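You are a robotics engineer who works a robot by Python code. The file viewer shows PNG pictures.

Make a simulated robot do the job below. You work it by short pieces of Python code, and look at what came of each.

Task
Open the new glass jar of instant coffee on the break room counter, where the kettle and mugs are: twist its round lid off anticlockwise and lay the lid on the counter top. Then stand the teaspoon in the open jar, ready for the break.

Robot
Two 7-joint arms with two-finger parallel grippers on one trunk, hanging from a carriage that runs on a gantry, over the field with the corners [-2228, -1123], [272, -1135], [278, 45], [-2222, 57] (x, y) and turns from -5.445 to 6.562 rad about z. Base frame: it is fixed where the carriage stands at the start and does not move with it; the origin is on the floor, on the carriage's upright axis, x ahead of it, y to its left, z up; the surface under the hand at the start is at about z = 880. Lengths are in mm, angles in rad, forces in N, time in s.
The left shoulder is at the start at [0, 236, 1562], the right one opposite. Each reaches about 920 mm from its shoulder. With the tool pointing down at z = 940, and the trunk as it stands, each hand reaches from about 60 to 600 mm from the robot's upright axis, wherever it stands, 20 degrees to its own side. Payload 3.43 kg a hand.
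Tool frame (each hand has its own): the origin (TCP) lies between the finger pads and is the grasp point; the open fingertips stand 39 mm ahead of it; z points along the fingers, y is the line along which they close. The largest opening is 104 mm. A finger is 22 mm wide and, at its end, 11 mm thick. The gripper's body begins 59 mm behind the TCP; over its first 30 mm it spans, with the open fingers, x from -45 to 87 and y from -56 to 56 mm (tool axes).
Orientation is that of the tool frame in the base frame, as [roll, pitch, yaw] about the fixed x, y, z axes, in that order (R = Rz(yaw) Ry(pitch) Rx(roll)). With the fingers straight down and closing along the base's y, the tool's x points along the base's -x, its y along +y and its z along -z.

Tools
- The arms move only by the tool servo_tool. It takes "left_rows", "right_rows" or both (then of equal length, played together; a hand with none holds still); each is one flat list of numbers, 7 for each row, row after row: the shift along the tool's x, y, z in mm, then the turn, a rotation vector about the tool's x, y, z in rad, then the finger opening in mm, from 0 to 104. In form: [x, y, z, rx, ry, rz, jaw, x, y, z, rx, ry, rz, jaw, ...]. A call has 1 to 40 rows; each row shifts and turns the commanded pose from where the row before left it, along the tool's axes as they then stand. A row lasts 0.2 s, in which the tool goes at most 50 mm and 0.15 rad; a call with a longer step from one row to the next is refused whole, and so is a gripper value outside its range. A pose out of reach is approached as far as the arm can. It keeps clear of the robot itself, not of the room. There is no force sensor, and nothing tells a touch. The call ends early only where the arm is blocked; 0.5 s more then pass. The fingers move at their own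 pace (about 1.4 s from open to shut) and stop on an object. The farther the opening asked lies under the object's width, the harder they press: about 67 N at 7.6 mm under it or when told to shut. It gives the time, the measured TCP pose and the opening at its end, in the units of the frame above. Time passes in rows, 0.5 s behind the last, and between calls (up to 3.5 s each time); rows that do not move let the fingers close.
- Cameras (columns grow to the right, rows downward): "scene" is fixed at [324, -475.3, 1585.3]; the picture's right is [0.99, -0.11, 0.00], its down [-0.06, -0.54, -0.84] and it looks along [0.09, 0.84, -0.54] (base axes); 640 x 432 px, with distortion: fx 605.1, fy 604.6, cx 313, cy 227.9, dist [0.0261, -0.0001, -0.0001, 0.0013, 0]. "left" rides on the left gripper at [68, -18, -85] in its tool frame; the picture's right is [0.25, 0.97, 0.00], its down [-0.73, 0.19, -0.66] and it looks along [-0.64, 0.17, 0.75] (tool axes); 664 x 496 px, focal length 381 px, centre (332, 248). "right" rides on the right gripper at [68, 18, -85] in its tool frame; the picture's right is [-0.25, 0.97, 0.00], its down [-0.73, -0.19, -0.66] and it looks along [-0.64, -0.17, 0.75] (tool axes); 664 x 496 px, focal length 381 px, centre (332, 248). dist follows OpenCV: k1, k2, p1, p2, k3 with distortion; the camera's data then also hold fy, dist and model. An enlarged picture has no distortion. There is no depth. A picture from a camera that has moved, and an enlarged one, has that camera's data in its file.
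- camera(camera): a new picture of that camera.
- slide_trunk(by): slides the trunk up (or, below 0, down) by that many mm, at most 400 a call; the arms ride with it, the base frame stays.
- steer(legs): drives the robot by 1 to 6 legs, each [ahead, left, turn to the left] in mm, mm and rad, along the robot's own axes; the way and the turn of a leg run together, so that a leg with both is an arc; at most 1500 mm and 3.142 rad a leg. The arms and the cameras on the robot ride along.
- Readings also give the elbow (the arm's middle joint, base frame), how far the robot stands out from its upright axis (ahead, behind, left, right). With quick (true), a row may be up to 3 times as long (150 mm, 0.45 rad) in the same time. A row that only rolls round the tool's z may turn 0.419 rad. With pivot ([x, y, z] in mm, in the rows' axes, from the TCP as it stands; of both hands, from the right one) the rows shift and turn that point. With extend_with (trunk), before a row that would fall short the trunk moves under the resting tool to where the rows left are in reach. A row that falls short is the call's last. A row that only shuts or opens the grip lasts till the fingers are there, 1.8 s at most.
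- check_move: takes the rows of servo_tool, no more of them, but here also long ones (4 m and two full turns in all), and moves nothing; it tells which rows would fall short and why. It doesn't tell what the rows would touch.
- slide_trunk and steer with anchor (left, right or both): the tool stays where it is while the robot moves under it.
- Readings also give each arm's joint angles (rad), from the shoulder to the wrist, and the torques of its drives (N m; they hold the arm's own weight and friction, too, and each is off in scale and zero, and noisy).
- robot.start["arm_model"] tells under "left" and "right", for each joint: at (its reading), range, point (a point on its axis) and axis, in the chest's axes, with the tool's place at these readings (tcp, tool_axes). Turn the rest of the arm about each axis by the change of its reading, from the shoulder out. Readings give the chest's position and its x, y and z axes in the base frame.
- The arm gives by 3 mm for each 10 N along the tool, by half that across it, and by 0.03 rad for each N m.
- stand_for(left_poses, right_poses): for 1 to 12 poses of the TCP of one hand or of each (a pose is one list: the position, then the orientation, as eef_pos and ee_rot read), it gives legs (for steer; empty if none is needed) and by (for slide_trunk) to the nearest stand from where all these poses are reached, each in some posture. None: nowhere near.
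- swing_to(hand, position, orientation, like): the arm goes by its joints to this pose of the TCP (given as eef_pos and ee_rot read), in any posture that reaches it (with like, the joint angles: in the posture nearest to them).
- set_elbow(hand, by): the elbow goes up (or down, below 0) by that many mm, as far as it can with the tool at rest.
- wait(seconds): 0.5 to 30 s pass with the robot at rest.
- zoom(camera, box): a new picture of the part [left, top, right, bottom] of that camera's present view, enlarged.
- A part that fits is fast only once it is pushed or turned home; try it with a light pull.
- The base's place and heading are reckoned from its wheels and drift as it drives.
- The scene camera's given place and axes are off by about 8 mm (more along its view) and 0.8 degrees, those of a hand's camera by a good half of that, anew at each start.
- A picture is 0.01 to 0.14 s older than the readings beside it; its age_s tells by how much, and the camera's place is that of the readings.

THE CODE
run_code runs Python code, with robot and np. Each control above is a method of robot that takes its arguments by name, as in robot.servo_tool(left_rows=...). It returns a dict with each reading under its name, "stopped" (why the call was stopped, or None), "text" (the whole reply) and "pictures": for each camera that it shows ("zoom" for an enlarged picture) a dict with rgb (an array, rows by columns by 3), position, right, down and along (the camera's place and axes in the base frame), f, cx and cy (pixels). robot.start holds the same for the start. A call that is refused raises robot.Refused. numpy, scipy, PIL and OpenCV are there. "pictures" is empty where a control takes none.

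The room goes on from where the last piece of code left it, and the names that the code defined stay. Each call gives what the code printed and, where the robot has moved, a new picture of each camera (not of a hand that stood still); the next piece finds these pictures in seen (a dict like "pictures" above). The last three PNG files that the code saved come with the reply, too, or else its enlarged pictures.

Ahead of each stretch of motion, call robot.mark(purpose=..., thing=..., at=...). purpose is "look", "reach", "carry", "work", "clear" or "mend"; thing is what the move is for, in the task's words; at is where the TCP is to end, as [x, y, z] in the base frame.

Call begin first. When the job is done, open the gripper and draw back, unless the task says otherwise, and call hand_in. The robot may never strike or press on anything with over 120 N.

Request:
begin()

```text
The code runs in /workdir/runs/start0.
clock: 0.0
left_eef_pos: [412.8, 531.6, 1000.2]
left_ee_rot: [3.142, 0.001, -3.14]
left_gripper_width: 104.1
left_joint angles: [0.621, 0.372, -0.147, 1.321, 0.597, -1.874, -0.023]
left_joint torques: [0.69, 20.37, 11.33, 9.96, -0.01, 0.05, 0.1]
left_elbow: [105.1, 312.7, 1263.1]
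right_eef_pos: [613.1, 12.0, 1346.4]
right_ee_rot: [-3.141, -0.001, -3.14]
right_gripper_width: 104.3
right_joint angles: [-0.384, 1.145, -0.154, 1.009, 2.023, 2.665, 2.407]
right_joint torques: [0.06, 26.77, 16.52, 8.12, 0.44, 0.46, 0.46]
right_elbow: [279.8, -122.8, 1439.7]
trunk travel left (down, up): [-575.0, 65.0]
robot x, y, heading: [-2.4, 3.9, -0.004]
stands out: [676.0, 99.0, 597.0, 328.0]
chest position: [-0.1, 0.8, 1561.1]
chest axes: [[1.0, 0.0, 0.0], [0.0, 1.0, 0.0], [0.0, 0.0, 1.0]]
at 0 s; pictures: scene, right, left
```

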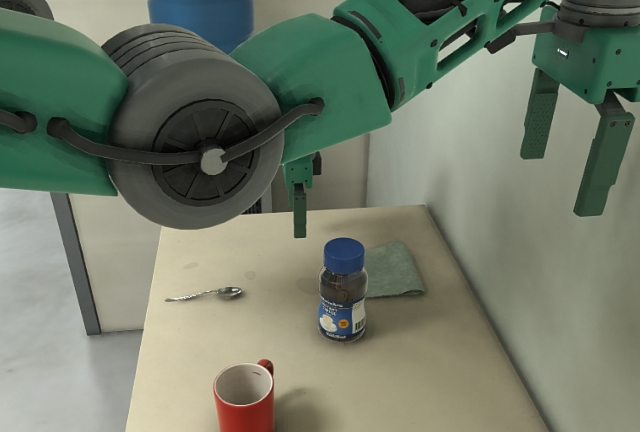

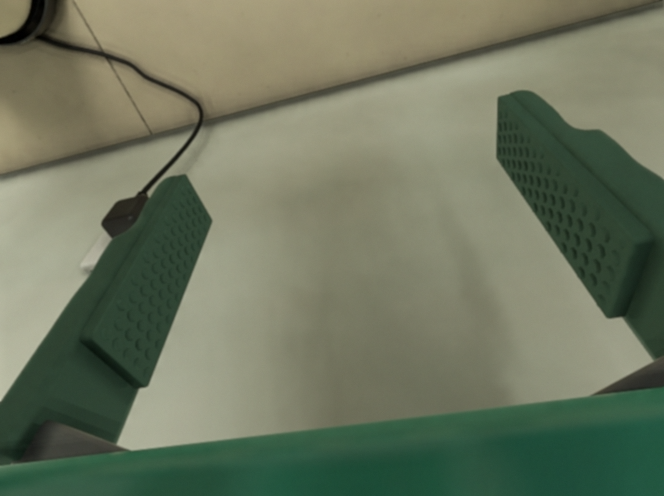

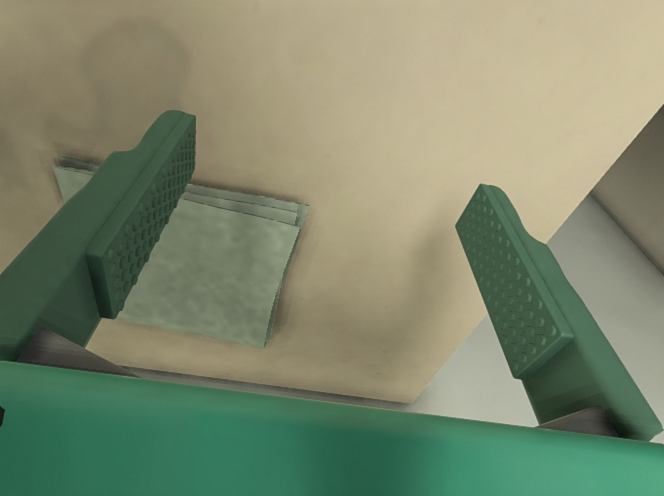

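```python
import pprint
s=robot.start
for k,v in s.items():
    if k not in('pictures','text'): print(k, v)
for k,p in s['pictures'].items():
    print(k,{a:b for a,b in p.items() if a!='rgb'})
z1=robot.zoom(camera='scene',box=[270,225,430,355])
z2=robot.zoom(camera='scene',box=[150,255,270,335])
print({a:b for a,b in z1['pictures']['zoom'].items() if a!='rgb'})
```

```text
stopped None
clock 0.0
left_eef_pos [412.8, 531.6, 1000.2]
left_ee_rot [3.142, 0.001, -3.14]
left_gripper_width 104.1
left_joint angles [0.621, 0.372, -0.147, 1.321, 0.597, -1.874, -0.023]
left_joint torques [0.69, 20.37, 11.33, 9.96, -0.01, 0.05, 0.1]
left_elbow [105.1, 312.7, 1263.1]
right_eef_pos [613.1, 12.0, 1346.4]
right_ee_rot [-3.141, -0.001, -3.14]
right_gripper_width 104.3
right_joint angles [-0.384, 1.145, -0.154, 1.009, 2.023, 2.665, 2.407]
right_joint torques [0.06, 26.77, 16.52, 8.12, 0.44, 0.46, 0.46]
right_elbow [279.8, -122.8, 1439.7]
trunk travel left (down, up) [-575.0, 65.0]
robot x, y, heading [-2.4, 3.9, -0.004]
stands out [676.0, 99.0, 597.0, 328.0]
chest position [-0.1, 0.8, 1561.1]
chest axes [[1.0, 0.0, 0.0], [0.0, 1.0, 0.0], [0.0, 0.0, 1.0]]
arm_model {'left': {'at': [0.62151, 0.3721, -0.14696, 1.32034, 0.59778, -1.87483, -0.02304], 'range': [[-1.8675, 1.8675], [-1.15192, 2.16421], [-0.45379, 1.65806], [0.03491, 2.56563], [-2.86234, 2.86234], [-2.86234, 2.86234], [-3.00197, 3.00197]], 'point': [[0.0, 235.9, 102.8], [0.0, 235.9, 0.0], [47.8, 270.1, -150.6], [106.9, 312.5, -299.9], [204.0, 382.1, -340.4], [412.2, 531.1, -346.9], [412.2, 531.2, -416.9]], 'axis': [[0.0, 0.0, 1.0], [0.5823, -0.813, 0.0], [0.5823, -0.813, 0.0], [0.5823, -0.813, 0.0], [-0.8127, -0.5821, 0.0253], [0.0203, -0.8659, 0.4998], [-0.0002, -0.0004, 1.0]], 'slides': [False, False, False, False, False, False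, False], 'tcp': [412.2, 531.2, -561.4], 'tool_axes': [[-1.0, -0.0006, -0.0002], [-0.0006, 1.0, 0.0004], [0.0002, 0.0004, -1.0]]}, 'right': {'at': [-0.38415, 1.14511, -0.15324, 1.00828, 2.02284, 2.66512, 2.40698], 'range': [[-1.8675, 1.8675], [-1.15192, 2.16421], [-0.45379, 1.65806], [0.03491, 2.56563], [-2.86234, 2.86234], [-2.86234, 2.86234], [-3.00197, 3.00197]], 'point': [[0.0, -235.9, 102.8], [0.0, -235.9, 0.0], [136.5, -180.7, -66.8], [281.1, -122.3, -123.8], [397.1, -75.4, -107.7], [613.0, 11.9, -1.1], [613.0, 11.9, -71.1]], 'axis': [[0.0, 0.0, -1.0], [0.3748, -0.9271, 0.0], [0.3748, -0.9271, 0.0], [0.3748, -0.9271, 0.0], [0.8429, 0.3408, 0.4164], [0.5805, 0.6427, -0.4999], [0.0002, 0.0002, -1.0]], 'slides': [False, False, False, False, False, False, False], 'tcp': [613.0, 12.0, -215.6], 'tool_axes': [[-1.0, -0.0001, -0.0002], [0.0, 1.0, 0.0002], [0.0002, 0.0002, -1.0]]}}
scene {'position': array([ 324. , -475.3, 1585.3]), 'right': array([ 0.9939, -0.1107,  0.    ]), 'down': array([-0.06  , -0.5382, -0.8407]), 'along': array([ 0.0931,  0.8355, -0.5416]), 'f': 605.1, 'cx': 313.0, 'cy': 227.9, 'fy': 604.6, 'dist': array([ 0.0261, -0.0001, -0.0001,  0.0013,  0.    ]), 'model': 'radial', 'age_s': 0.112}
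right {'position': array([ 545.7,   29.9, 1431.9]), 'right': array([ 0.2537,  0.9673, -0.    ]), 'down': array([ 0.73  , -0.1916,  0.656 ]), 'along': array([ 0.6345, -0.1665, -0.7548]), 'f': 381.0, 'cx': 332.0, 'cy': 248.0, 'age_s': 0.109}
left {'position': array([ 343.4,  514.2, 1086.1]), 'right': array([-0.2527,  0.9675,  0.001 ]), 'down': array([0.7296, 0.1899, 0.657 ]), 'along': array([ 0.6356,  0.1667, -0.7539]), 'f': 381.0, 'cx': 332.0, 'cy': 248.0, 'age_s': 0.113}
{'position': array([ 324. , -475.3, 1585.3]), 'right': array([ 0.9939, -0.1107,  0.    ]), 'down': array([-0.06  , -0.5382, -0.8407]), 'along': array([ 0.0931,  0.8355, -0.5416]), 'f': 2026.7, 'cx': 196.4, 'cy': 9.5, 'age_s': 0.112}
at 0 s; pictures: 002_zoom.png, 003_zoom.png
```

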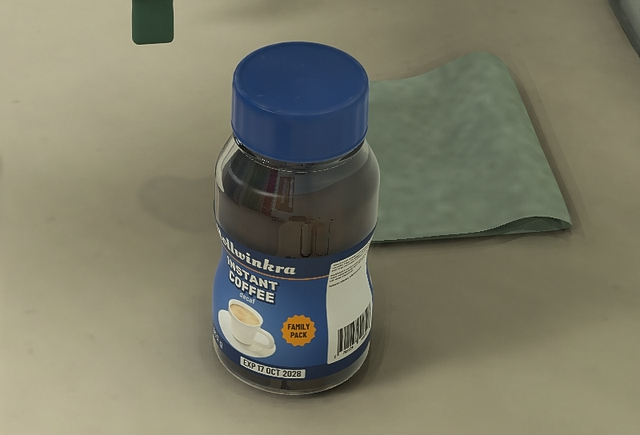

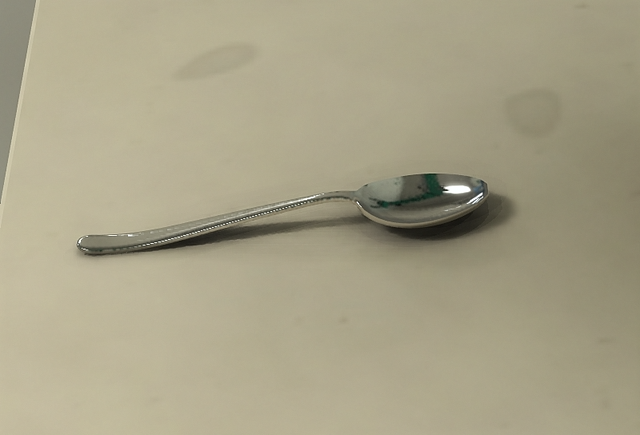

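```python
import cv2
from PIL import Image
from scipy.spatial.transform import Rotation as Rot
def ray(p,u,v):
    if 'dist' in p and p.get('dist') is not None:
        K=np.array([[p['f'],0,p['cx']],[0,p.get('fy',p['f']),p['cy']],[0,0,1]])
        x,y=cv2.undistortPoints(np.array([[[u,v]]],float),K,np.array(p['dist']))[0,0]
    else:
        x,y=(u-p['cx'])/p['f'],(v-p['cy'])/p['f']
    d=x*np.array(p['right'])+y*np.array(p['down'])+np.array(p['along'])
    return np.array(p['position'],float),d/np.linalg.norm(d)
def onz(p,u,v,z):
    o,d=ray(p,u,v); return o+d*(z-o[2])/d[2]
def proj(p,X):
    X=np.asarray(X,float)-p['position']
    x=X@p['right']/(X@p['along']); y=X@p['down']/(X@p['along'])
    if p.get('dist') is not None:
        k1,k2,p1,p2,k3=p['dist']; r2=x*x+y*y; k=1+k1*r2+k2*r2*r2
        x,y=x*k+2*p1*x*y+p2*(r2+2*x*x), y*k+p1*(r2+2*y*y)+2*p2*x*y
    return np.stack([p['cx']+p['f']*x,p['cy']+p.get('fy',p['f'])*y],-1)
np.set_printoptions(precision=3,suppress=True)
S=s['pictures']['scene'];L0=s['pictures']['left'];R0=s['pictures']['right']
Z1=z1['pictures']['zoom'];Z2=z2['pictures']['zoom']
print(Z1['rgb'].shape, {a:b for a,b in Z2.items() if a!='rgb'})
print('jar front bottom',onz(Z1,288,395,880))
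print('spoon',onz(Z2,78,245,882),onz(Z2,357,196,890),onz(Z2,489,188,890))
for n,uv in dict(farL=(161,228),farR=(425,205),nearL=(125,431),nearR=(549,431),mugb=(245,431),cloth1=(424,293),cloth2=(402,241)).items(): print(n,onz(S,*uv,880))
print('L cloth',onz(L0,310,204,880),onz(L0,268,346,880),onz(L0,52,158,880),'corner',onz(L0,413,402,880))
print('R wall',onz(R0,0,178,880),onz(R0,660,5,880),'kettle',onz(R0,30,40,880))
print('left fingers in scene',proj(S,[412.8,531.6-57,961]),proj(S,[412.8,531.6+57,961]))
print('right fingers in scene',proj(S,[613.1,12-57,1307.4]),proj(S,[613.1,12+57,1307.4]))
z3=robot.zoom(camera='scene',box=[250,150,370,250])
z4=robot.zoom(camera='scene',box=[490,60,640,230])
```

```text
(435, 640, 3) {'position': array([ 324. , -475.3, 1585.3]), 'right': array([ 0.994, -0.111,  0.   ]), 'down': array([-0.06 , -0.538, -0.841]), 'along': array([ 0.093,  0.836, -0.542]), 'f': 3231.8, 'cx': 869.7, 'cy': -141.0, 'age_s': 0.112}
jar front bottom [451.292 256.759 880.   ]
spoon [151.417 399.248 882.   ] [245.736 405.271 890.   ] [290.645 404.657 890.   ]
farL [120.369 648.501 880.   ]
farR [710.026 680.448 880.   ]
nearL [122.862 116.011 880.   ]
nearR [716.55   50.992 880.   ]
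mugb [290.99   96.718 880.   ]
cloth1 [623.781 369.944 880.   ]
cloth2 [623.632 542.188 880.   ]
L cloth [483.957 536.28  880.   ] [648.358 532.879 880.   ] [490.407 380.735 880.   ] corner [713.599 703.841 880.   ]
R wall [ 721.806 -584.338  880.   ] [727.904 400.803 880.   ] kettle [ 562.994 -381.016  880.   ]
left fingers in scene [304.033 232.294] [298.544 201.925]
right fingers in scene [585.012 210.547] [531.489 154.234]
at 0 s; pictures: 004_zoom.png, 005_zoom.png
```

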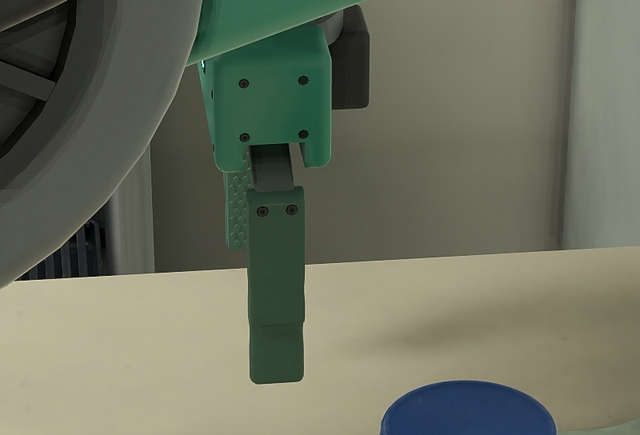

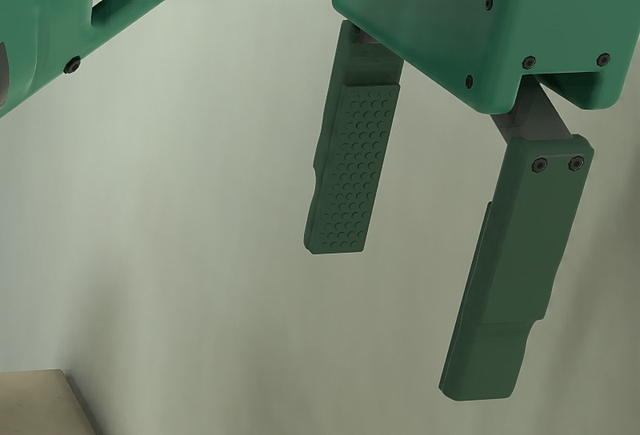

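```python
z5=robot.zoom(camera='scene',box=[290,228,400,298])
z6=robot.zoom(camera='scene',box=[290,285,400,355])
z7=robot.zoom(camera='scene',box=[350,190,470,310])
Z3=z3['pictures']['zoom'];Z4=z4['pictures']['zoom'];Z5=z5['pictures']['zoom'];Z6=z6['pictures']['zoom'];Z7=z7['pictures']['zoom']
print(proj(Z3,[[412.8-11,531.6-63,961.2],[412.8+11,531.6-63,961.2]]))
print(proj(Z4,[[613.1-11,12-63,1307.4],[613.1+11,12-63,1307.4],[613.1-11,12+52,1307.4],[613.1+11,12+52,1307.4]]))
print(proj(Z7,[[713.6,703.8,880],[484,536.3,880],[648.4,532.9,880]]))
for Z in (Z5,Z6,Z7): print(Z['f'],Z['cx'],Z['cy'])
```

```text
[[270.038 366.672]
 [320.822 363.562]]
[[446.303 396.27 ]
 [507.518 392.547]
 [311.749 247.891]
 [364.052 245.22 ]]
[[370.416  35.62 ]
 [ 52.114 206.036]
 [337.781 191.299]]
3524.0 133.8 13.0
3524.0 133.8 -318.7
2194.6 -31.0 137.3
at 0 s; pictures: 006_zoom.png, 007_zoom.png, 008_zoom.png
```

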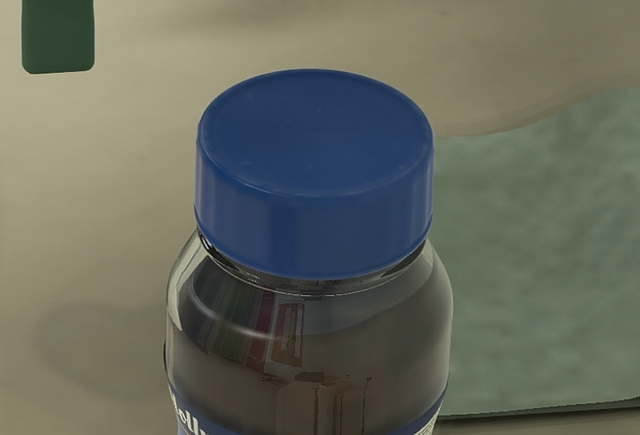

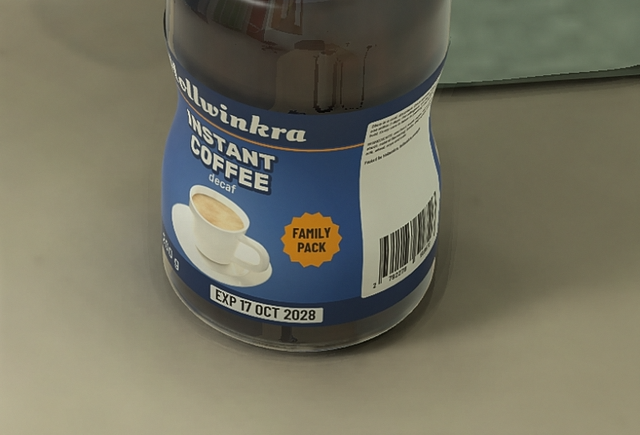

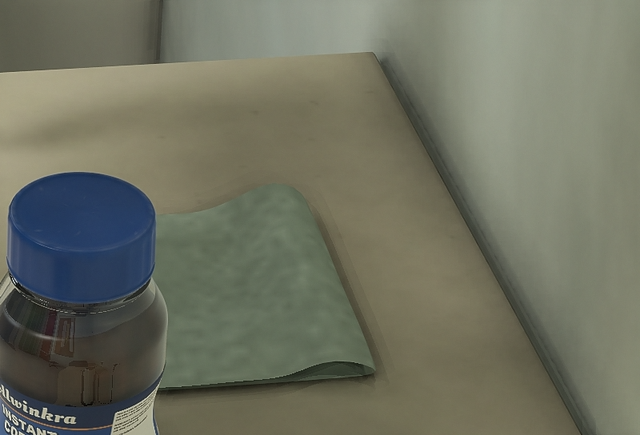

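```python
from scipy.optimize import least_squares
def corr(p,c):
    q=dict(p); Rm=Rot.from_rotvec(c[3:6]).as_matrix()
    q['position']=np.array(p['position'])+c[:3]
    for k in('right','down','along'): q[k]=Rm@np.array(p[k])
    return q
obs=[(Z3,[412.8,531.6-62,961.2],(276.5,382.5),1.5),
     (Z4,[613.1,12-62,1307.4],(483,399.5),1.5),
     (Z4,[613.1,12+53,1307.4],(337,252.5),1.5)]
def res(x):
    c=x[:6]; cl=x[6:12]; zt=x[12]; r=[]
    for Z,X,uv,sg in obs:
        d=np.linalg.norm(np.array(X)-Z['position'])
        r+=list((proj(corr(Z,c),X)-uv)*d/Z['f']/sg)
    Sc=corr(S,c); Lc=corr(L0,cl); Z7c=corr(Z7,c)
    a=onz(Sc,161,228,zt);b=onz(Z7c,374,52,zt);e=onz(Sc,125,431,zt);f=onz(Z7c,582,434,zt)
    u1=(a-e)/np.linalg.norm(a-e);u2=(b-f)/np.linalg.norm(b-f);u3=(b-a)/np.linalg.norm(b-a)
    r+=[np.cross(u1,u2)[2]/0.008,(u1@u3)/0.01]
    r+=list((b-onz(Lc,413,402,zt))[:2]/3)
    r+=list(c[:3]/6)+list(c[3:]/0.01)+list(cl[:3]/3)+list(cl[3:]/0.006)+[(zt-880)/4]
    return np.array(r)
f=least_squares(res,np.r_[np.zeros(12),880]);print(f.x,f.fun)
cS=f.x[:6];ZT=f.x[12]
Sc=corr(S,cS);Z5c=corr(Z5,cS);Z6c=corr(Z6,cS);Z2c=corr(Z2,cS);Z1c=corr(Z1,cS)
for n,uv in dict(farL=(161,228),farR=(425,205),nearL=(125,431),nearR=(549,431),cloth1=(424,293),cloth2=(402,241)).items(): print(n,onz(Sc,*uv,880))
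def circ(c,r,z,n=360):
    t=np.linspace(0,2*np.pi,n);return np.c_[c[0]+r*np.cos(t),c[1]+r*np.sin(t),np.full(n,z)]
def dcirc(P,c,r,z,pts):
    uv=proj(P,circ(c,r,z,3000));return [np.min(np.linalg.norm(uv-p,axis=1)) for p in pts]
def rj(x):
    cx,cy,rl,zl,zb,rb=x
    r=dcirc(Z5c,(cx,cy),rl-1,zl,[(315,69),(199,130),(433,135),(315,196),(240,86),(390,89)])
    r+=dcirc(Z5c,(cx,cy),rl,zb,[(194,213),(312,280),(432,217),(235,263),(390,265)])
    r+=dcirc(Z6c,(cx,cy),rb,883,[(295,351),(190,308),(400,320),(240,342),(350,345)])
    return r
g=least_squares(rj,[450,305,32,1040,1012,38],diff_step=1e-3);print(g.x,g.fun)
print('spoon',onz(Z2c,78,245,882),onz(Z2c,357,196,890),onz(Z2c,489,188,890))
```

```text
[  0.944  11.955  -2.303   0.005   0.011  -0.014   0.817  -2.292  -0.615
  -0.002   0.     -0.004 875.208] [ 1.472  1.159 -0.562 -0.013 -0.636 -0.632  0.134  3.441  0.272 -0.764
  0.157  1.992 -0.384  0.547  1.148 -1.446  0.272 -0.764 -0.205 -0.4
  0.04  -0.681 -1.198]
farL [127.838 677.157 880.   ]
farR [719.319 689.84  880.   ]
nearL [123.405 137.495 880.   ]
nearR [714.801  58.216 880.   ]
cloth1 [628.357 380.01  880.   ]
cloth2 [631.104 553.297 880.   ]
[ 463.767  304.875   31.938 1046.682 1020.953   37.964] [0.182 0.979 4.094 3.965 2.72  2.048 0.509 1.338 2.592 0.354 0.164 0.218
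 3.446 4.28  3.082 1.945]
spoon [155.943 423.123 882.   ] [251.136 426.472 890.   ] [296.271 424.533 890.   ]
at 0 s; pictures: none, as the robot has not moved
```

```python
AM=s['arm_model']
def fk(h,q,chest=(0,0,1561)):
    m=AM[h];Rm=np.eye(3);t=np.zeros(3);pts=[]
    for i in range(7):
        p=np.array(m['point'][i]);a=np.array(m['axis'][i]);a=a/np.linalg.norm(a)
        pts.append(Rm@p+t+chest)
        Ri=Rot.from_rotvec(a*(q[i]-m['at'][i])).as_matrix()
        t=t+Rm@(p-Ri@p);Rm=Rm@Ri
    return Rm@np.array(m['tcp'])+t+chest,Rm@np.array(m['tool_axes']).T,np.array(pts)
def ik(h,P,Rm,q0,chest=(0,0,1561),w=0.02):
    lo,hi=np.array(AM[h]['range']).T
    def r(q):
        p,R_,_=fk(h,q,chest)
        return np.r_[(p-P)/100,Rot.from_matrix(R_@Rm.T).as_rotvec()*2,w*(q-q0)*0.1]
    o=least_squares(r,np.clip(q0,lo+1e-3,hi-1e-3),bounds=(lo,hi))
    return o.x,np.linalg.norm(o.fun[:3])*100,np.linalg.norm(o.fun[3:6])/2
def Rtool(phi,p):
    # hand points along azimuth phi, p below the horizontal; camera on the under/back side
    z=np.array([np.cos(phi)*np.cos(p),np.sin(phi)*np.cos(p),-np.sin(p)])
    y=np.array([-np.sin(phi),np.cos(phi),0]);return np.c_[np.cross(y,z),y,z]
def eul(Rm): return Rot.from_matrix(Rm).as_euler('xyz')
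def mat(e): return Rot.from_euler('xyz',e).as_matrix()
d=np.radians
J=np.array([464,305.])
qR=np.array(s['right_joint angles']);qL=np.array(s['left_joint angles'])
def track(h,q,P0,R0_,P1,R1,ch,n=12):
    rv=Rot.from_matrix(R1@R0_.T).as_rotvec();worst=0
    for t in np.linspace(0,1,n+1)[1:]:
        q,e,er=ik(h,P0+(P1-P0)*t,Rot.from_rotvec(rv*t).as_matrix()@R0_,q,ch);worst=max(worst,e+er*100)
    return q,worst
for dz in (-150,-200,-250,-300):
  ch=(0,0,1561+dz)
  for ph in (65,75,85):
    Rh=Rtool(d(ph),d(20));Ph=np.r_[J,955]-18*Rh[:,2]
    q,wst=track('right',qR,np.array(s['right_eef_pos'])+[0,0,dz],mat(s['right_ee_rot']),Ph,Rh,ch)
    print(dz,ph,q,round(wst,1),fk('right',q,ch)[2][3:].round().tolist())
# mug
zm=robot.zoom(camera='scene',box=[190,340,320,432]);ZM=corr(zm['pictures']['zoom'],cS)
print(onz(Sc,244,385,975),onz(Sc,214,385,975),onz(Sc,274,385,975),onz(Sc,266,360,965))
```

```text
-150 65 [-0.894  0.39  -0.229  1.371  2.862  0.461  3.002] 45.4 [[78.0, -139.0, 1108.0], [153.0, -46.0, 1066.0], [313.0, 153.0, 1056.0], [356.0, 200.0, 1027.0]]
-150 75 [-0.902  0.394 -0.229  1.342  2.862  0.402  3.002] 66.8 [[78.0, -137.0, 1108.0], [151.0, -45.0, 1063.0], [310.0, 156.0, 1047.0], [353.0, 203.0, 1020.0]]
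-150 85 [-0.908  0.521 -0.454  1.405  2.862  0.331  3.002] 90.1 [[79.0, -134.0, 1112.0], [151.0, -43.0, 1063.0], [307.0, 158.0, 1038.0], [350.0, 207.0, 1012.0]]
-200 65 [-0.896  0.372 -0.229  1.504  2.862  0.555  3.002] 44.1 [[74.0, -143.0, 1056.0], [151.0, -47.0, 1028.0], [311.0, 152.0, 1047.0], [355.0, 200.0, 1020.0]]
-200 75 [-0.904  0.49  -0.454  1.586  2.862  0.501  3.002] 67.8 [[74.0, -142.0, 1058.0], [149.0, -46.0, 1027.0], [307.0, 155.0, 1040.0], [351.0, 203.0, 1014.0]]
-200 85 [-0.91   0.393 -0.228  1.506  2.862  0.649  2.841] 90.6 [[77.0, -137.0, 1058.0], [153.0, -39.0, 1033.0], [309.0, 162.0, 1059.0], [351.0, 209.0, 1028.0]]
-250 65 [-0.895  0.375 -0.229  1.622  2.862  0.678  2.969] 43.6 [[75.0, -142.0, 1006.0], [154.0, -44.0, 993.0], [311.0, 151.0, 1043.0], [354.0, 199.0, 1017.0]]
-250 75 [-0.898  0.395 -0.229  1.634  2.862  0.787  2.835] 66.8 [[79.0, -137.0, 1009.0], [157.0, -39.0, 1000.0], [312.0, 156.0, 1058.0], [354.0, 203.0, 1028.0]]
-250 85 [-0.887  0.452 -0.229  1.646  2.862  1.033  2.589] 88.0 [[90.0, -125.0, 1016.0], [170.0, -27.0, 1016.0], [325.0, 163.0, 1091.0], [362.0, 208.0, 1053.0]]
-300 65 [-0.886  0.41  -0.229  1.73   2.862  0.878  2.854] 41.9 [[83.0, -135.0, 960.0], [162.0, -37.0, 965.0], [315.0, 150.0, 1051.0], [358.0, 198.0, 1023.0]]
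-300 75 [-0.881  0.447 -0.229  1.736  2.862  1.028  2.691] 64.2 [[90.0, -127.0, 965.0], [170.0, -30.0, 976.0], [321.0, 154.0, 1071.0], [360.0, 201.0, 1038.0]]
-300 85 [-0.859  0.524 -0.229  1.721  2.862  1.29   2.427] 84.1 [[107.0, -112.0, 977.0], [189.0, -17.0, 995.0], [340.0, 158.0, 1105.0], [372.0, 203.0, 1063.0]]
[297.478 110.659 975.   ] [257.918 116.157 975.   ] [336.992 105.203 975.   ] [329.279 162.703 965.   ]
at 0 s; pictures: 009_zoom.png
```

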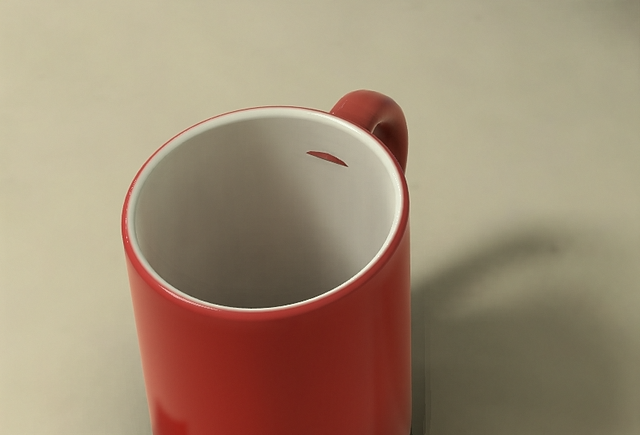

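```python
rng=np.random.default_rng(0)
def allik(h,P,Rm,ch,n=25):
    lo,hi=np.array(AM[h]['range']).T;out=[]
    for i in range(n):
        q0=rng.uniform(lo,hi);q0[:4]=[-0.7 if h=='right' else 0.3,0.5,-0.15,1.3]
        q,e,er=ik(h,P,Rm,q0,ch,w=0.002)
        if e<1 and er<0.01 and not any(np.abs(q[4:]-o[4:]).max()<0.6 for o in out): out.append(q)
    return out
for dz in (-150,-250):
  ch=(0,0,1561+dz)
  for ph in (60,75,90):
    for flip in (0,1):
      Rh=Rtool(d(ph),d(20));Ph=np.r_[J,955]-18*Rh[:,2]
      if flip: Rh=Rh@np.diag([-1,-1,1])
      for q in allik('right',Ph,Rh,ch,12): print(dz,ph,flip,q,fk('right',q,ch)[2][3:6].round().tolist())
Rh=Rtool(d(80),d(20));Ph=np.r_[J,955]-18*Rh[:,2]
print(robot.stand_for(right_poses=[list(Ph)+list(eul(Rh))]))
```

```text
-150 60 0 [-0.781  0.346 -0.113  1.235 -2.462  0.414  2.192] [[91.0, -145.0, 1110.0], [174.0, -64.0, 1061.0], [355.0, 116.0, 1035.0]]
-150 60 0 [-0.781  0.362 -0.145  1.252  0.887 -0.414 -0.738] [[91.0, -145.0, 1110.0], [174.0, -64.0, 1060.0], [355.0, 116.0, 1035.0]]
-150 60 0 [-0.781  0.003  1.031  0.186 -1.684  0.289  1.447] [[113.0, -124.0, 1199.0], [184.0, -54.0, 1122.0], [355.0, 116.0, 1035.0]]
-150 60 1 [-0.781  0.368 -0.158  1.259  0.886 -0.414  2.405] [[91.0, -145.0, 1110.0], [174.0, -64.0, 1060.0], [355.0, 116.0, 1034.0]]
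-150 60 1 [-0.781  0.029  1.108  0.035  1.794 -0.292  1.397] [[119.0, -118.0, 1215.0], [187.0, -50.0, 1134.0], [355.0, 116.0, 1034.0]]
-150 60 1 [-0.781  0.029  1.108  0.035 -1.493  0.292 -1.893] [[119.0, -118.0, 1215.0], [187.0, -50.0, 1134.0], [355.0, 116.0, 1035.0]]
-150 60 1 [-0.781  0.29   0.005  1.168 -2.45   0.409 -0.959] [[92.0, -145.0, 1112.0], [174.0, -64.0, 1062.0], [355.0, 116.0, 1035.0]]
-150 75 0 [-0.68   0.458 -0.149  1.124 -2.166  0.748  1.621] [[122.0, -138.0, 1123.0], [210.0, -66.0, 1070.0], [408.0, 94.0, 1035.0]]
-150 75 0 [-0.681  0.512 -0.257  1.179  1.362 -0.748 -1.131] [[122.0, -138.0, 1123.0], [210.0, -66.0, 1069.0], [408.0, 94.0, 1035.0]]
-150 75 1 [-0.681  0.47  -0.175  1.138  1.362 -0.748  2.01 ] [[121.0, -138.0, 1123.0], [210.0, -66.0, 1070.0], [407.0, 94.0, 1034.0]]
-150 75 1 [-0.681  0.478 -0.191  1.147 -2.167  0.748 -1.519] [[121.0, -138.0, 1123.0], [210.0, -66.0, 1069.0], [407.0, 94.0, 1035.0]]
-150 90 0 [-0.607  0.683 -0.226  0.884 -2.13   1.085  1.247] [[170.0, -118.0, 1157.0], [259.0, -56.0, 1093.0], [464.0, 87.0, 1035.0]]
-150 90 0 [-0.607  0.689 -0.238  0.89   1.597 -1.085 -1.308] [[170.0, -118.0, 1157.0], [259.0, -56.0, 1093.0], [464.0, 87.0, 1035.0]]
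-150 90 1 [-0.607  0.679 -0.221  0.883  1.597 -1.085  1.834] [[170.0, -118.0, 1157.0], [259.0, -56.0, 1093.0], [464.0, 87.0, 1034.0]]
-150 90 1 [-0.607  0.684 -0.23   0.887 -2.13   1.085 -1.894] [[170.0, -118.0, 1157.0], [259.0, -56.0, 1093.0], [464.0, 87.0, 1035.0]]
-250 60 0 [-0.781  0.283 -0.031  1.486  0.641 -0.673 -0.32 ] [[87.0, -150.0, 1009.0], [175.0, -62.0, 992.0], [355.0, 116.0, 1035.0]]
-250 60 0 [-0.781  0.293 -0.05   1.496 -2.847  0.673  2.475] [[87.0, -150.0, 1008.0], [176.0, -62.0, 992.0], [355.0, 116.0, 1035.0]]
-250 60 1 [-0.781  0.297 -0.06   1.502  0.64  -0.674  2.823] [[87.0, -150.0, 1008.0], [175.0, -62.0, 991.0], [355.0, 116.0, 1034.0]]
-250 60 1 [-0.781  0.217  0.107  1.407 -2.838  0.664 -0.671] [[86.0, -150.0, 1012.0], [175.0, -62.0, 994.0], [355.0, 116.0, 1035.0]]
-250 75 0 [-0.681  0.411 -0.125  1.427  1.134 -0.921 -0.717] [[114.0, -144.0, 1018.0], [210.0, -66.0, 998.0], [408.0, 94.0, 1035.0]]
-250 75 0 [-0.68   0.301  0.104  1.297 -2.482  0.912  1.928] [[114.0, -144.0, 1023.0], [210.0, -66.0, 1001.0], [408.0, 94.0, 1035.0]]
-250 75 1 [-0.681  0.403 -0.109  1.419  1.134 -0.92   2.424] [[114.0, -144.0, 1018.0], [210.0, -66.0, 998.0], [407.0, 94.0, 1034.0]]
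-250 75 1 [-0.681  0.411 -0.126  1.428 -2.494  0.921 -1.203] [[114.0, -144.0, 1018.0], [210.0, -66.0, 998.0], [407.0, 94.0, 1035.0]]
-250 90 0 [-0.607  0.558 -0.131  1.223 -2.368  1.22   1.552] [[153.0, -129.0, 1042.0], [254.0, -59.0, 1014.0], [464.0, 87.0, 1035.0]]
-250 90 0 [-0.607  0.548 -0.111  1.212  1.446 -1.22  -0.918] [[153.0, -129.0, 1042.0], [254.0, -59.0, 1014.0], [464.0, 87.0, 1035.0]]
-250 90 1 [-0.607  0.551 -0.118  1.216 -2.368  1.22  -1.59 ] [[153.0, -129.0, 1042.0], [254.0, -59.0, 1014.0], [464.0, 87.0, 1035.0]]
-250 90 1 [-0.607  0.563 -0.143  1.23   1.446 -1.221  2.225] [[153.0, -129.0, 1042.0], [254.0, -59.0, 1014.0], [464.0, 87.0, 1034.0]]
{'stopped': None, 'text': 'legs: [[69.9, 43.3, 0.0]]\nby: -200.0', 'legs': [[69.9, 43.3, 0.0]], 'by': -200.0, 'pictures': {}}
at 0 s; pictures: scene
```

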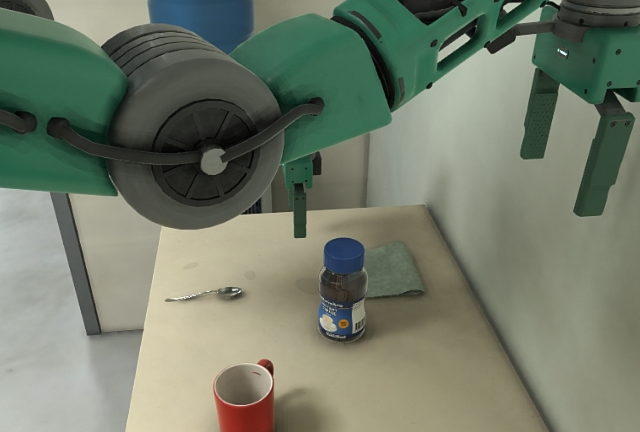

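```python
def Rz(a): return Rot.from_rotvec([0,0,a]).as_matrix()
def toC(st,P,Rm):
    x,y,hd,dz=st; return Rz(-hd)@(np.array(P)-[x,y,1561+dz]),Rz(-hd)@Rm
def ikS(h,st,P,Rm,q0):
    p,r=toC(st,P,Rm);return ik(h,p,r,q0,(0,0,0))
def fkS(h,st,q):
    p,r,pts=fk(h,q,(0,0,0));x,y,hd,dz=st;o=np.array([x,y,1561+dz]);return Rz(hd)@p+o,Rz(hd)@r,pts@Rz(hd).T+o
for st in [(0,40,0.5,-100),(0,40,0.5,-180),(60,40,0.45,-120),(100,40,0.35,-120),(60,40,0.5,-180)]:
    print('stand',st)
    for n,h,P,Rm,q0 in [('lid','right',[464,305,1065],Rtool(0,d(90)),qR),
        ('above','right',[464,305,1160],Rtool(0,d(90)),qR),
        ('put','right',[500,150,925],Rtool(0,d(90)),qR),
        ('hold','left',np.r_[J,955]-18*Rtool(d(-15),d(20))[:,2],Rtool(d(-15),d(20)),qL),
        ('prehold','left',np.r_[J,965]-120*Rtool(d(-15),d(20))[:,2],Rtool(d(-15),d(20)),qL),
        ('spoon','left',[160,424,920],Rtool(0,d(60)),qL)]:
        q,e,er=ikS(h,st,P,Rm,q0);print('  ',n,q,round(e,1),round(er,3),fkS(h,st,q)[2][3:6].round().tolist())
```

```text
stand (0, 40, 0.5, -100)
   lid [-0.421  0.737 -0.229  1.353  2.161  2.498  3.002] 16.5 0.103 [[246.0, 8.0, 1218.0], [323.0, 109.0, 1217.0], [471.0, 304.0, 1291.0]]
   above [-0.431  0.76  -0.136  1.424  1.89   2.814  2.821] 0.0 0.0 [[254.0, 23.0, 1235.0], [328.0, 122.0, 1257.0], [464.0, 305.0, 1375.0]]
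   put [-0.159  0.409 -0.229  1.455  2.461  2.088  3.002] 11.6 0.111 [[216.0, -87.0, 1160.0], [313.0, -12.0, 1131.0], [515.0, 144.0, 1147.0]]
   hold [-0.197  0.045 -0.207  1.566  1.354 -0.667 -1.159] 0.0 0.0 [[-96.0, 253.0, 1134.0], [12.0, 286.0, 1077.0], [253.0, 362.0, 1035.0]]
   prehold [-0.029 -0.23  -0.179  1.917  1.364 -0.897 -1.05 ] 0.0 0.0 [[-172.0, 217.0, 1140.0], [-67.0, 270.0, 1095.0], [160.0, 386.0, 1079.0]]
   spoon [ 0.318 -0.445 -0.167  2.135  0.802 -1.393 -0.513] 0.0 0.0 [[-203.0, 151.0, 1161.0], [-122.0, 237.0, 1118.0], [53.0, 424.0, 1106.0]]
stand (0, 40, 0.5, -180)
   lid [-0.431  0.752 -0.154  1.421  1.978  2.716  2.91 ] 0.0 0.0 [[252.0, 19.0, 1150.0], [326.0, 120.0, 1169.0], [464.0, 305.0, 1280.0]]
   above [-0.431  0.464  0.842  0.755  1.845  2.862  2.776] 0.0 0.0 [[255.0, 24.0, 1230.0], [329.0, 124.0, 1254.0], [464.0, 305.0, 1374.0]]
   put [-0.186  0.391 -0.217  1.657  2.291  2.315  2.977] 0.0 0.0 [[211.0, -87.0, 1079.0], [309.0, -7.0, 1074.0], [500.0, 150.0, 1140.0]]
   hold [-0.197 -0.024 -0.147  1.791  1.13  -0.794 -0.805] 0.0 0.0 [[-108.0, 249.0, 1054.0], [9.0, 285.0, 1022.0], [253.0, 362.0, 1035.0]]
   prehold [-0.029 -0.274 -0.119  2.11   1.234 -1.023 -0.766] 0.0 0.0 [[-176.0, 215.0, 1062.0], [-65.0, 271.0, 1042.0], [160.0, 386.0, 1079.0]]
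   spoon [ 0.318 -0.489 -0.103  2.322  0.872 -1.637 -0.335] 0.0 0.0 [[-206.0, 148.0, 1083.0], [-120.0, 240.0, 1065.0], [53.0, 424.0, 1106.0]]
stand (60, 40, 0.45, -120)
   lid [-0.553  0.675 -0.229  1.496  2.037  2.646  3.002] 10.2 0.064 [[273.0, 0.0, 1185.0], [340.0, 106.0, 1194.0], [469.0, 308.0, 1287.0]]
   above [-0.558  0.38   0.589  1.091  1.845  2.862  2.852] 0.0 0.0 [[277.0, 9.0, 1230.0], [343.0, 114.0, 1254.0], [464.0, 305.0, 1374.0]]
   put [-0.288  0.31  -0.229  1.638  2.363  2.238  3.002] 11.5 0.107 [[237.0, -105.0, 1129.0], [329.0, -21.0, 1110.0], [516.0, 149.0, 1148.0]]
   hold [-0.096 -0.182 -0.196  1.826  1.338 -0.741 -1.103] 0.0 0.0 [[-93.0, 234.0, 1118.0], [15.0, 274.0, 1066.0], [253.0, 362.0, 1035.0]]
   prehold [ 0.133 -0.433 -0.181  2.122  1.437 -1.018 -1.077] 0.0 0.0 [[-151.0, 181.0, 1140.0], [-53.0, 246.0, 1095.0], [160.0, 386.0, 1079.0]]
   spoon [ 0.613 -0.599 -0.175  2.285  0.916 -1.512 -0.709] 0.0 0.0 [[-129.0, 97.0, 1166.0], [-71.0, 201.0, 1121.0], [53.0, 424.0, 1106.0]]
stand (100, 40, 0.35, -120)
   lid [-0.689  0.674 -0.229  1.501  2.005  2.684  3.002] 12.1 0.074 [[285.0, -5.0, 1185.0], [348.0, 103.0, 1194.0], [469.0, 308.0, 1288.0]]
   above [-0.694  0.368  0.607  1.086  1.845  2.862  2.889] 0.0 0.0 [[288.0, 2.0, 1230.0], [350.0, 110.0, 1254.0], [464.0, 305.0, 1374.0]]
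   put [-0.425  0.299 -0.229  1.657  2.341  2.276  3.002] 14.0 0.127 [[250.0, -114.0, 1128.0], [339.0, -27.0, 1110.0], [520.0, 150.0, 1149.0]]
   hold [ 0.054 -0.356 -0.207  1.971  1.414 -0.777 -1.186] 0.0 0.0 [[-83.0, 218.0, 1133.0], [21.0, 262.0, 1076.0], [253.0, 362.0, 1035.0]]
   prehold [ 0.373 -0.594 -0.201  2.231  1.551 -1.144 -1.185] 0.0 0.0 [[-116.0, 143.0, 1167.0], [-30.0, 218.0, 1114.0], [160.0, 386.0, 1080.0]]
   spoon [ 1.016 -0.692 -0.191  2.343  1.016 -1.642 -0.956] 0.0 0.0 [[-22.0, 62.0, 1185.0], [1.0, 175.0, 1134.0], [53.0, 424.0, 1106.0]]
stand (60, 40, 0.5, -180)
   lid [-0.518  0.469  0.217  1.375  1.845  2.862  2.863] 0.0 0.0 [[280.0, 7.0, 1135.0], [345.0, 113.0, 1159.0], [464.0, 305.0, 1279.0]]
   above [-0.518  0.241  1.139  0.68   1.845  2.862  2.863] 0.0 0.0 [[280.0, 7.0, 1230.0], [345.0, 113.0, 1254.0], [464.0, 305.0, 1374.0]]
   put [-0.269  0.263 -0.229  1.836  2.237  2.393  3.002] 0.6 0.005 [[234.0, -108.0, 1065.0], [325.0, -20.0, 1064.0], [501.0, 150.0, 1140.0]]
   hold [-0.142 -0.195 -0.152  1.956  1.193 -0.839 -0.855] 0.0 0.0 [[-101.0, 229.0, 1057.0], [13.0, 272.0, 1025.0], [253.0, 362.0, 1035.0]]
   prehold [ 0.078 -0.434 -0.135  2.243  1.345 -1.103 -0.86 ] 0.0 0.0 [[-156.0, 180.0, 1078.0], [-53.0, 247.0, 1053.0], [160.0, 386.0, 1079.0]]
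   spoon [ 0.532 -0.606 -0.125  2.409  0.962 -1.688 -0.532] 0.0 0.0 [[-142.0, 99.0, 1103.0], [-78.0, 206.0, 1078.0], [53.0, 424.0, 1106.0]]
at 0 s; pictures: none, as the robot has not moved
```

```python
last={}
def upd(r):
    global last
    last=r
    for k in ('stopped','clock','left_eef_pos','left_ee_rot','left_gripper_width','left_joint angles','right_eef_pos','right_ee_rot','right_gripper_width','right_joint angles','robot x, y, heading','chest position'):
        if k in r: print(k,r[k])
    return r
robot.mark(purpose='reach',thing='jar of instant coffee',at=[516,331,1246])
r=upd(robot.steer(legs=[[0,0,0.55]],anchor='left'))
if not r['stopped']:
    r=upd(robot.slide_trunk(by=-100,anchor='left'))
print(r['text'])
```

```text
stopped None
clock 4.2
left_eef_pos [413.9, 531.9, 1000.4]
left_ee_rot [3.142, 0.001, -3.138]
left_gripper_width 104.1
left_joint angles [0.106, 0.874, -0.211, 0.632, 0.452, -1.541, -0.101]
right_eef_pos [546.7, 276.6, 1346.8]
right_ee_rot [3.141, -0.001, -2.692]
right_gripper_width 104.3
right_joint angles [-0.384, 1.145, -0.154, 1.009, 2.023, 2.665, 2.407]
robot x, y, heading [-2.2, 0.5, 0.444]
chest position [0.0, 0.8, 1561.1]
stopped None
clock 6.5
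left_eef_pos [413.5, 531.7, 1000.4]
left_ee_rot [3.142, 0.001, -3.138]
left_gripper_width 104.1
left_joint angles [0.106, 0.721, -0.136, 1.051, 0.663, -2.004, 0.11]
right_eef_pos [548.0, 277.0, 1245.6]
right_ee_rot [3.141, -0.001, -2.692]
right_gripper_width 104.3
right_joint angles [-0.384, 1.154, -0.18, 1.023, 2.03, 2.658, 2.414]
robot x, y, heading [-2.2, 0.5, 0.444]
chest position [0.4, 0.2, 1464.7]
clock: 6.5
left_eef_pos: [413.5, 531.7, 1000.4]
left_ee_rot: [3.142, 0.001, -3.138]
left_gripper_width: 104.1
left_joint angles: [0.106, 0.721, -0.136, 1.051, 0.663, -2.004, 0.11]
left_joint torques: [0.69, 27.46, 13.19, 9.6, -0.02, 0.1, 0.0]
left_elbow: [89.6, 334.3, 1227.5]
right_eef_pos: [548.0, 277.0, 1245.6]
right_ee_rot: [3.141, -0.001, -2.692]
right_gripper_width: 104.3
right_joint angles: [-0.384, 1.154, -0.18, 1.023, 2.03, 2.658, 2.414]
right_joint torques: [0.23, 25.87, 16.45, 7.98, 0.53, 0.37, 0.57]
right_elbow: [303.3, 10.1, 1340.7]
trunk travel left (down, up): [-475.0, 165.0]
robot x, y, heading: [-2.2, 0.5, 0.444]
stands out: [676.0, 94.0, 365.0, 328.0]
chest position: [0.4, 0.2, 1464.7]
chest axes: [[0.9012, 0.4333, 0.0], [-0.4333, 0.9012, 0.0], [0.0, 0.0, 1.0]]
at 6 s; pictures: scene, right
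```

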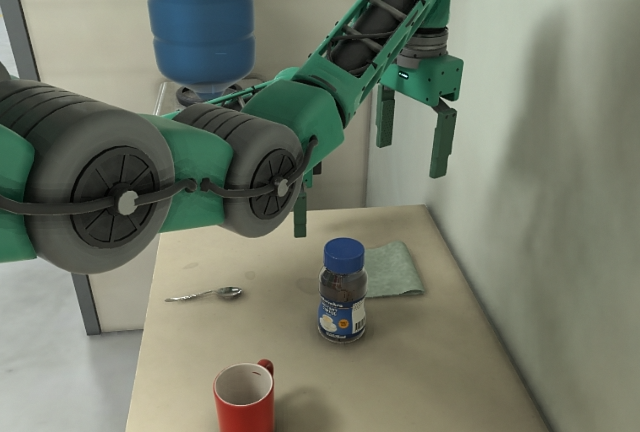

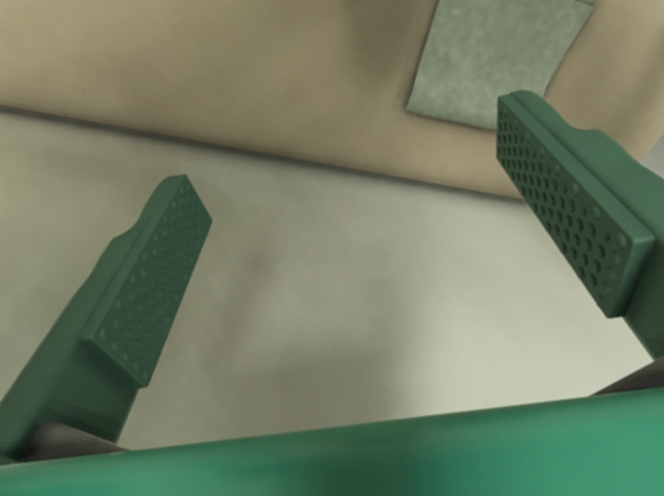

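```python
ST=(0.4,0.2,0.448,-96.3)
def pose(h,r=None):
    r=r or last; return np.array(r[h+'_eef_pos'],float),mat(r[h+'_ee_rot'])
qR=np.array(last['right_joint angles']);qL=np.array(last['left_joint angles'])
print(fkS('right',ST,qR)[0],fkS('left',ST,qL)[0])
for n,h,P,Rm,q0 in [('lid','right',[464,305,1065],Rtool(0.35,d(90)),qR),
    ('above','right',[464,305,1140],Rtool(0.35,d(90)),qR),
    ('put','right',[500,150,925],Rtool(0.35,d(90)),qR),
    ('put','right',[450,170,925],Rtool(0.35,d(90)),qR),
    ('hold','left',np.r_[J,955]-18*Rtool(d(-15),d(20))[:,2],Rtool(d(-15),d(20)),qL),
    ('prehold','left',np.r_[J,965]-120*Rtool(d(-15),d(20))[:,2],Rtool(d(-15),d(20)),qL),
    ('hold','left',np.r_[J,955]-18*Rtool(d(-35),d(20))[:,2],Rtool(d(-35),d(20)),qL),
    ('prehold','left',np.r_[J,965]-120*Rtool(d(-35),d(20))[:,2],Rtool(d(-35),d(20)),qL),
    ('spoon','left',[160,424,920],Rtool(0,d(60)),qL)]:
    q,e,er=ikS(h,ST,P,Rm,q0);print('  ',n,q,round(e,1),round(er,3),fkS(h,ST,q)[2][3:6].round().tolist())
from scipy.spatial.transform import Slerp
from scipy.interpolate import CubicSpline, PchipInterpolator
def to_rows(P0,R0_,poses):
    rows=[];P,Rm=np.array(P0,float),R0_
    for p,r_,j in poses:
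        rows+=list(Rm.T@(np.array(p)-P))+list(Rot.from_matrix(Rm.T@r_).as_rotvec())+[float(j)]
        P,Rm=np.array(p,float),r_
    return [float(x) for x in rows]
def path(keys,n,ease=True):
    # keys: (t,P,R,jaw), t from 0..1; smooth path through them
    ts=[k[0] for k in keys];pp=PchipInterpolator(ts,np.array([k[1] for k in keys],float))
    sl=Slerp(ts,Rot.from_matrix(np.array([k[2] for k in keys])))
    u=np.linspace(0,1,n+1)[1:]
    if ease: u=0.5*u+0.5*(0.5-0.5*np.cos(np.pi*u))
    u=np.clip(u,0,1)
    return [(pp(t),sl(t).as_matrix(),np.interp(t,ts,[k[3] for k in keys])) for t in u]
def stat(rows):
    a=np.array(rows).reshape(-1,7);return len(a),np.linalg.norm(a[:,:3],axis=1).max().round(1),np.linalg.norm(a[:,3:6],axis=1).max().round(3)
zz=robot.zoom(camera='scene',box=[340,0,500,190])
RA=seen['right']
print('cloth corner by right cam',onz(RA,406,111,880),'wall',onz(RA,0,106,880),onz(RA,520,199,880))
```

```text
[ 547.515  276.498 1246.506] [ 413.183  531.654 1001.786]
   lid [-0.512  0.884 -0.229  1.076  2.395  2.151  3.002] 0.5 0.004 [[248.0, -5.0, 1257.0], [319.0, 97.0, 1239.0], [464.0, 305.0, 1280.0]]
   above [-0.513  0.923 -0.216  1.192  2.203  2.44   2.814] 0.0 0.0 [[253.0, 3.0, 1269.0], [325.0, 106.0, 1272.0], [464.0, 305.0, 1355.0]]
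   put [-0.291  0.56  -0.315  1.318  2.531  1.9    2.921] 0.0 0.0 [[222.0, -104.0, 1180.0], [311.0, -23.0, 1142.0], [500.0, 150.0, 1140.0]]
   put [-0.385  0.48  -0.309  1.422  2.509  1.944  2.993] 0.0 0.0 [[196.0, -109.0, 1168.0], [278.0, -20.0, 1134.0], [450.0, 170.0, 1140.0]]
   hold [-0.051  0.061 -0.224  1.557  1.425 -0.764 -1.206] 0.0 0.0 [[-83.0, 221.0, 1138.0], [20.0, 264.0, 1080.0], [253.0, 362.0, 1035.0]]
   prehold [ 0.137 -0.196 -0.196  1.896  1.441 -1.017 -1.085] 0.0 0.0 [[-151.0, 180.0, 1142.0], [-53.0, 245.0, 1097.0], [160.0, 386.0, 1079.0]]
   hold [ 0.064  0.255 -0.229  1.34   1.636 -1.276 -1.267] 0.0 0.0 [[-30.0, 253.0, 1148.0], [66.0, 307.0, 1086.0], [285.0, 430.0, 1035.0]]
   prehold [ 0.276  0.095 -0.187  1.604  1.695 -1.585 -1.077] 0.0 0.0 [[-73.0, 238.0, 1139.0], [15.0, 316.0, 1095.0], [207.0, 485.0, 1079.0]]
   spoon [ 0.491 -0.375 -0.184  2.093  0.865 -1.468 -0.599] 0.0 0.0 [[-169.0, 122.0, 1157.0], [-98.0, 218.0, 1115.0], [53.0, 424.0, 1106.0]]
cloth corner by right cam [634.657 382.43  880.   ] wall [721.198 -91.51  880.   ] [723.93  580.452 880.   ]
at 6 s; pictures: 015_zoom.png
```

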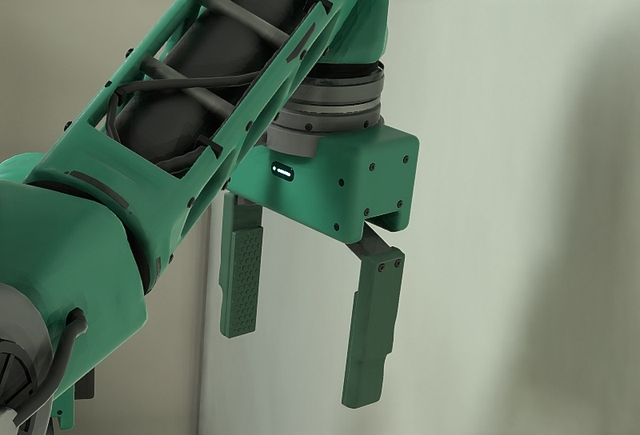

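```python
def box(x0,x1,y0,y1,z0,z1,st=6):
    g=np.meshgrid(*[np.linspace(a,b,max(2,int(abs(b-a)/st)+1)) for a,b in((x0,x1),(y0,y1),(z0,z1))]);return np.stack([a.ravel() for a in g],1)
def handpts(j):
    return np.r_[box(-11,11,j/2,j/2+11,10,39),box(-11,11,-j/2-11,-j/2,10,39),box(-11,11,j/2,j/2+19,-45,10),box(-11,11,-j/2-19,-j/2,-45,10),box(-45,87,-56,56,-89,-59),box(-45,98,-45,45,-150,-89)]
def clear(poses,c=J,rad=41,top=1047):
    m1=m2=1e9
    for p,r_,j in poses:
        X=handpts(j)@r_.T+p
        dr=np.linalg.norm(X[:,:2]-c,axis=1)-np.where(X[:,2]<1015,rad,33);dz=X[:,2]-top
        dd=np.where((dr>0)&(dz>0),np.hypot(dr,dz),np.maximum(dr,dz))
        m1=min(m1,dd.min());m2=min(m2,X[:,2].min()-880)
    return round(m1,1),round(m2,1)
PL,RL=pose('left');PR,RR=pose('right')
PHI=d(-18);RH=Rtool(PHI,d(20));hdir=np.array([np.cos(PHI),np.sin(PHI),0])
Ppre=np.r_[J,975]-115*hdir
mid=Slerp([0,1],Rot.from_matrix([RL,RH]))(0.5).as_matrix()
pl=path([(0,PL,RL,104),(0.5,[345,440,1000],mid,104),(1,Ppre,RH,104)],12)
RT=Rtool(0.42,d(90))
pr=path([(0,PR,RR,104),(1,[464,305,1135],RT,90)],12)
rl,rr=to_rows(PL,RL,pl),to_rows(PR,RR,pr)
print(Ppre,clear(pl),clear(pr),stat(rl),stat(rr))
print(robot.check_move(left_rows=rl,right_rows=rr)['text'])
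```

```text
[354.629 340.537 975.   ] (np.float64(49.4), np.float64(33.3)) (np.float64(50.5), np.float64(216.0)) (12, np.float64(22.3), np.float64(0.134)) (12, np.float64(15.1), np.float64(0.003))
every row is in reach
at 6 s; pictures: scene
```

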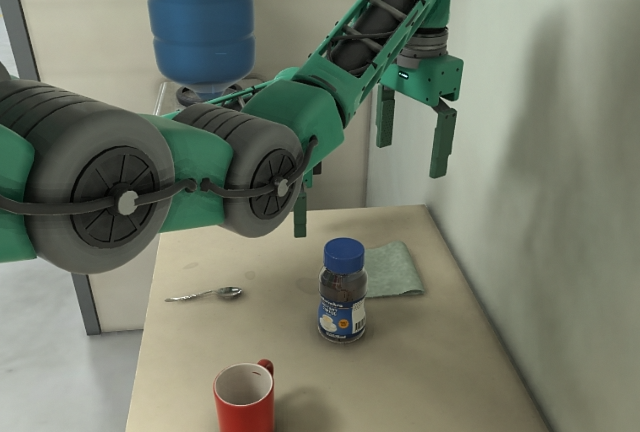

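```python
robot.mark(purpose='reach',thing='jar of instant coffee and its lid',at=[float(x) for x in Ppre])
r=upd(robot.servo_tool(left_rows=rl,right_rows=rr))
rA=r
```

```text
stopped None
clock 9.3
left_eef_pos [353.2, 341.7, 975.9]
left_ee_rot [3.135, 1.222, 2.814]
left_gripper_width 104.1
left_joint angles [0.178, -0.15, -0.182, 1.759, 1.538, -1.094, -1.199]
right_eef_pos [462.7, 304.1, 1134.4]
right_ee_rot [3.141, -0.002, -2.721]
right_gripper_width 90.2
right_joint angles [-0.513, 0.906, -0.201, 1.187, 2.215, 2.424, 2.752]
robot x, y, heading [-2.2, 0.5, 0.444]
chest position [0.4, 0.2, 1464.7]
at 9 s; pictures: scene, right, left
```

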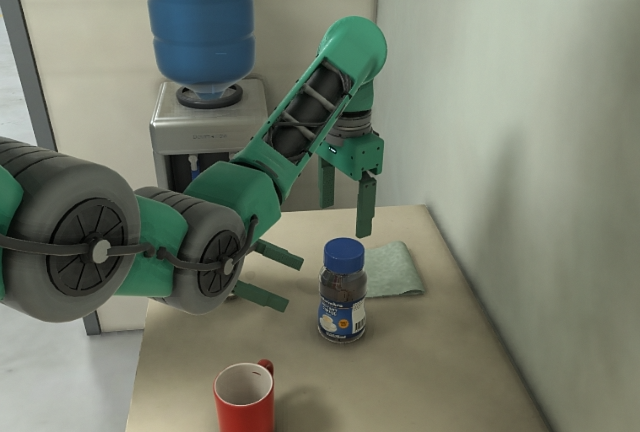

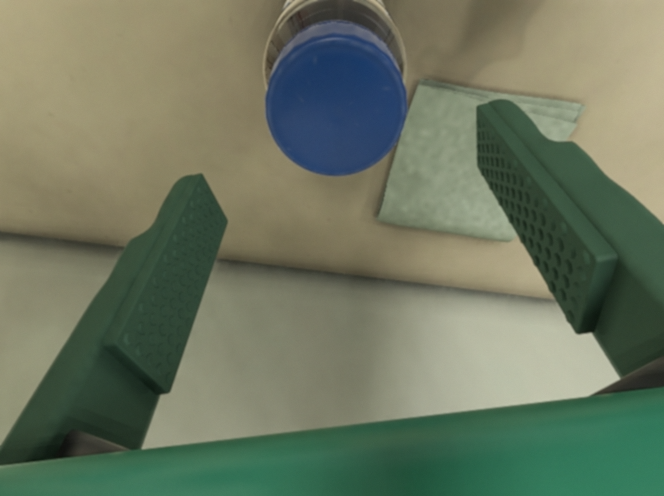

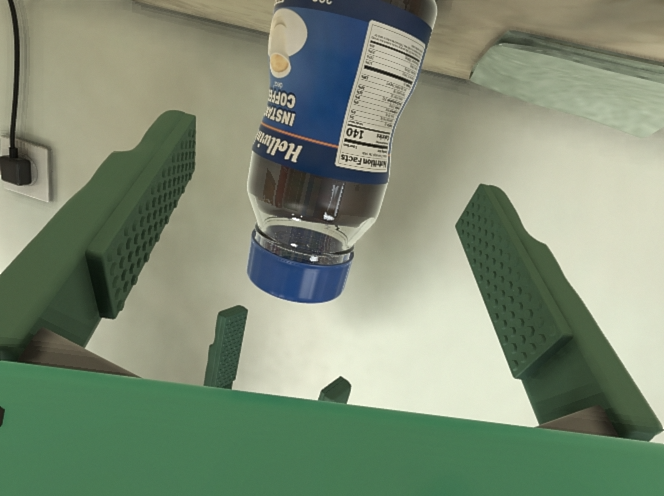

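```python
PA=dict(seen)
a1=robot.zoom(camera='right',box=[230,0,450,190])['pictures']['zoom']
a2=robot.zoom(camera='left',box=[190,170,430,410])['pictures']['zoom']
a3=robot.zoom(camera='scene',box=[230,165,410,325])['pictures']['zoom']
for a in(a1,a2,a3):print(a['rgb'].shape,a['f'],a['cx'],a['cy'])
```

```text
(496, 664, 3) 994.5 311.1 647.4
(496, 664, 3) 787.3 377.5 161.2
(435, 640, 3) 1645.9 301.1 171.0
at 9 s; pictures: 020_zoom.png, 021_zoom.png, 022_zoom.png
```

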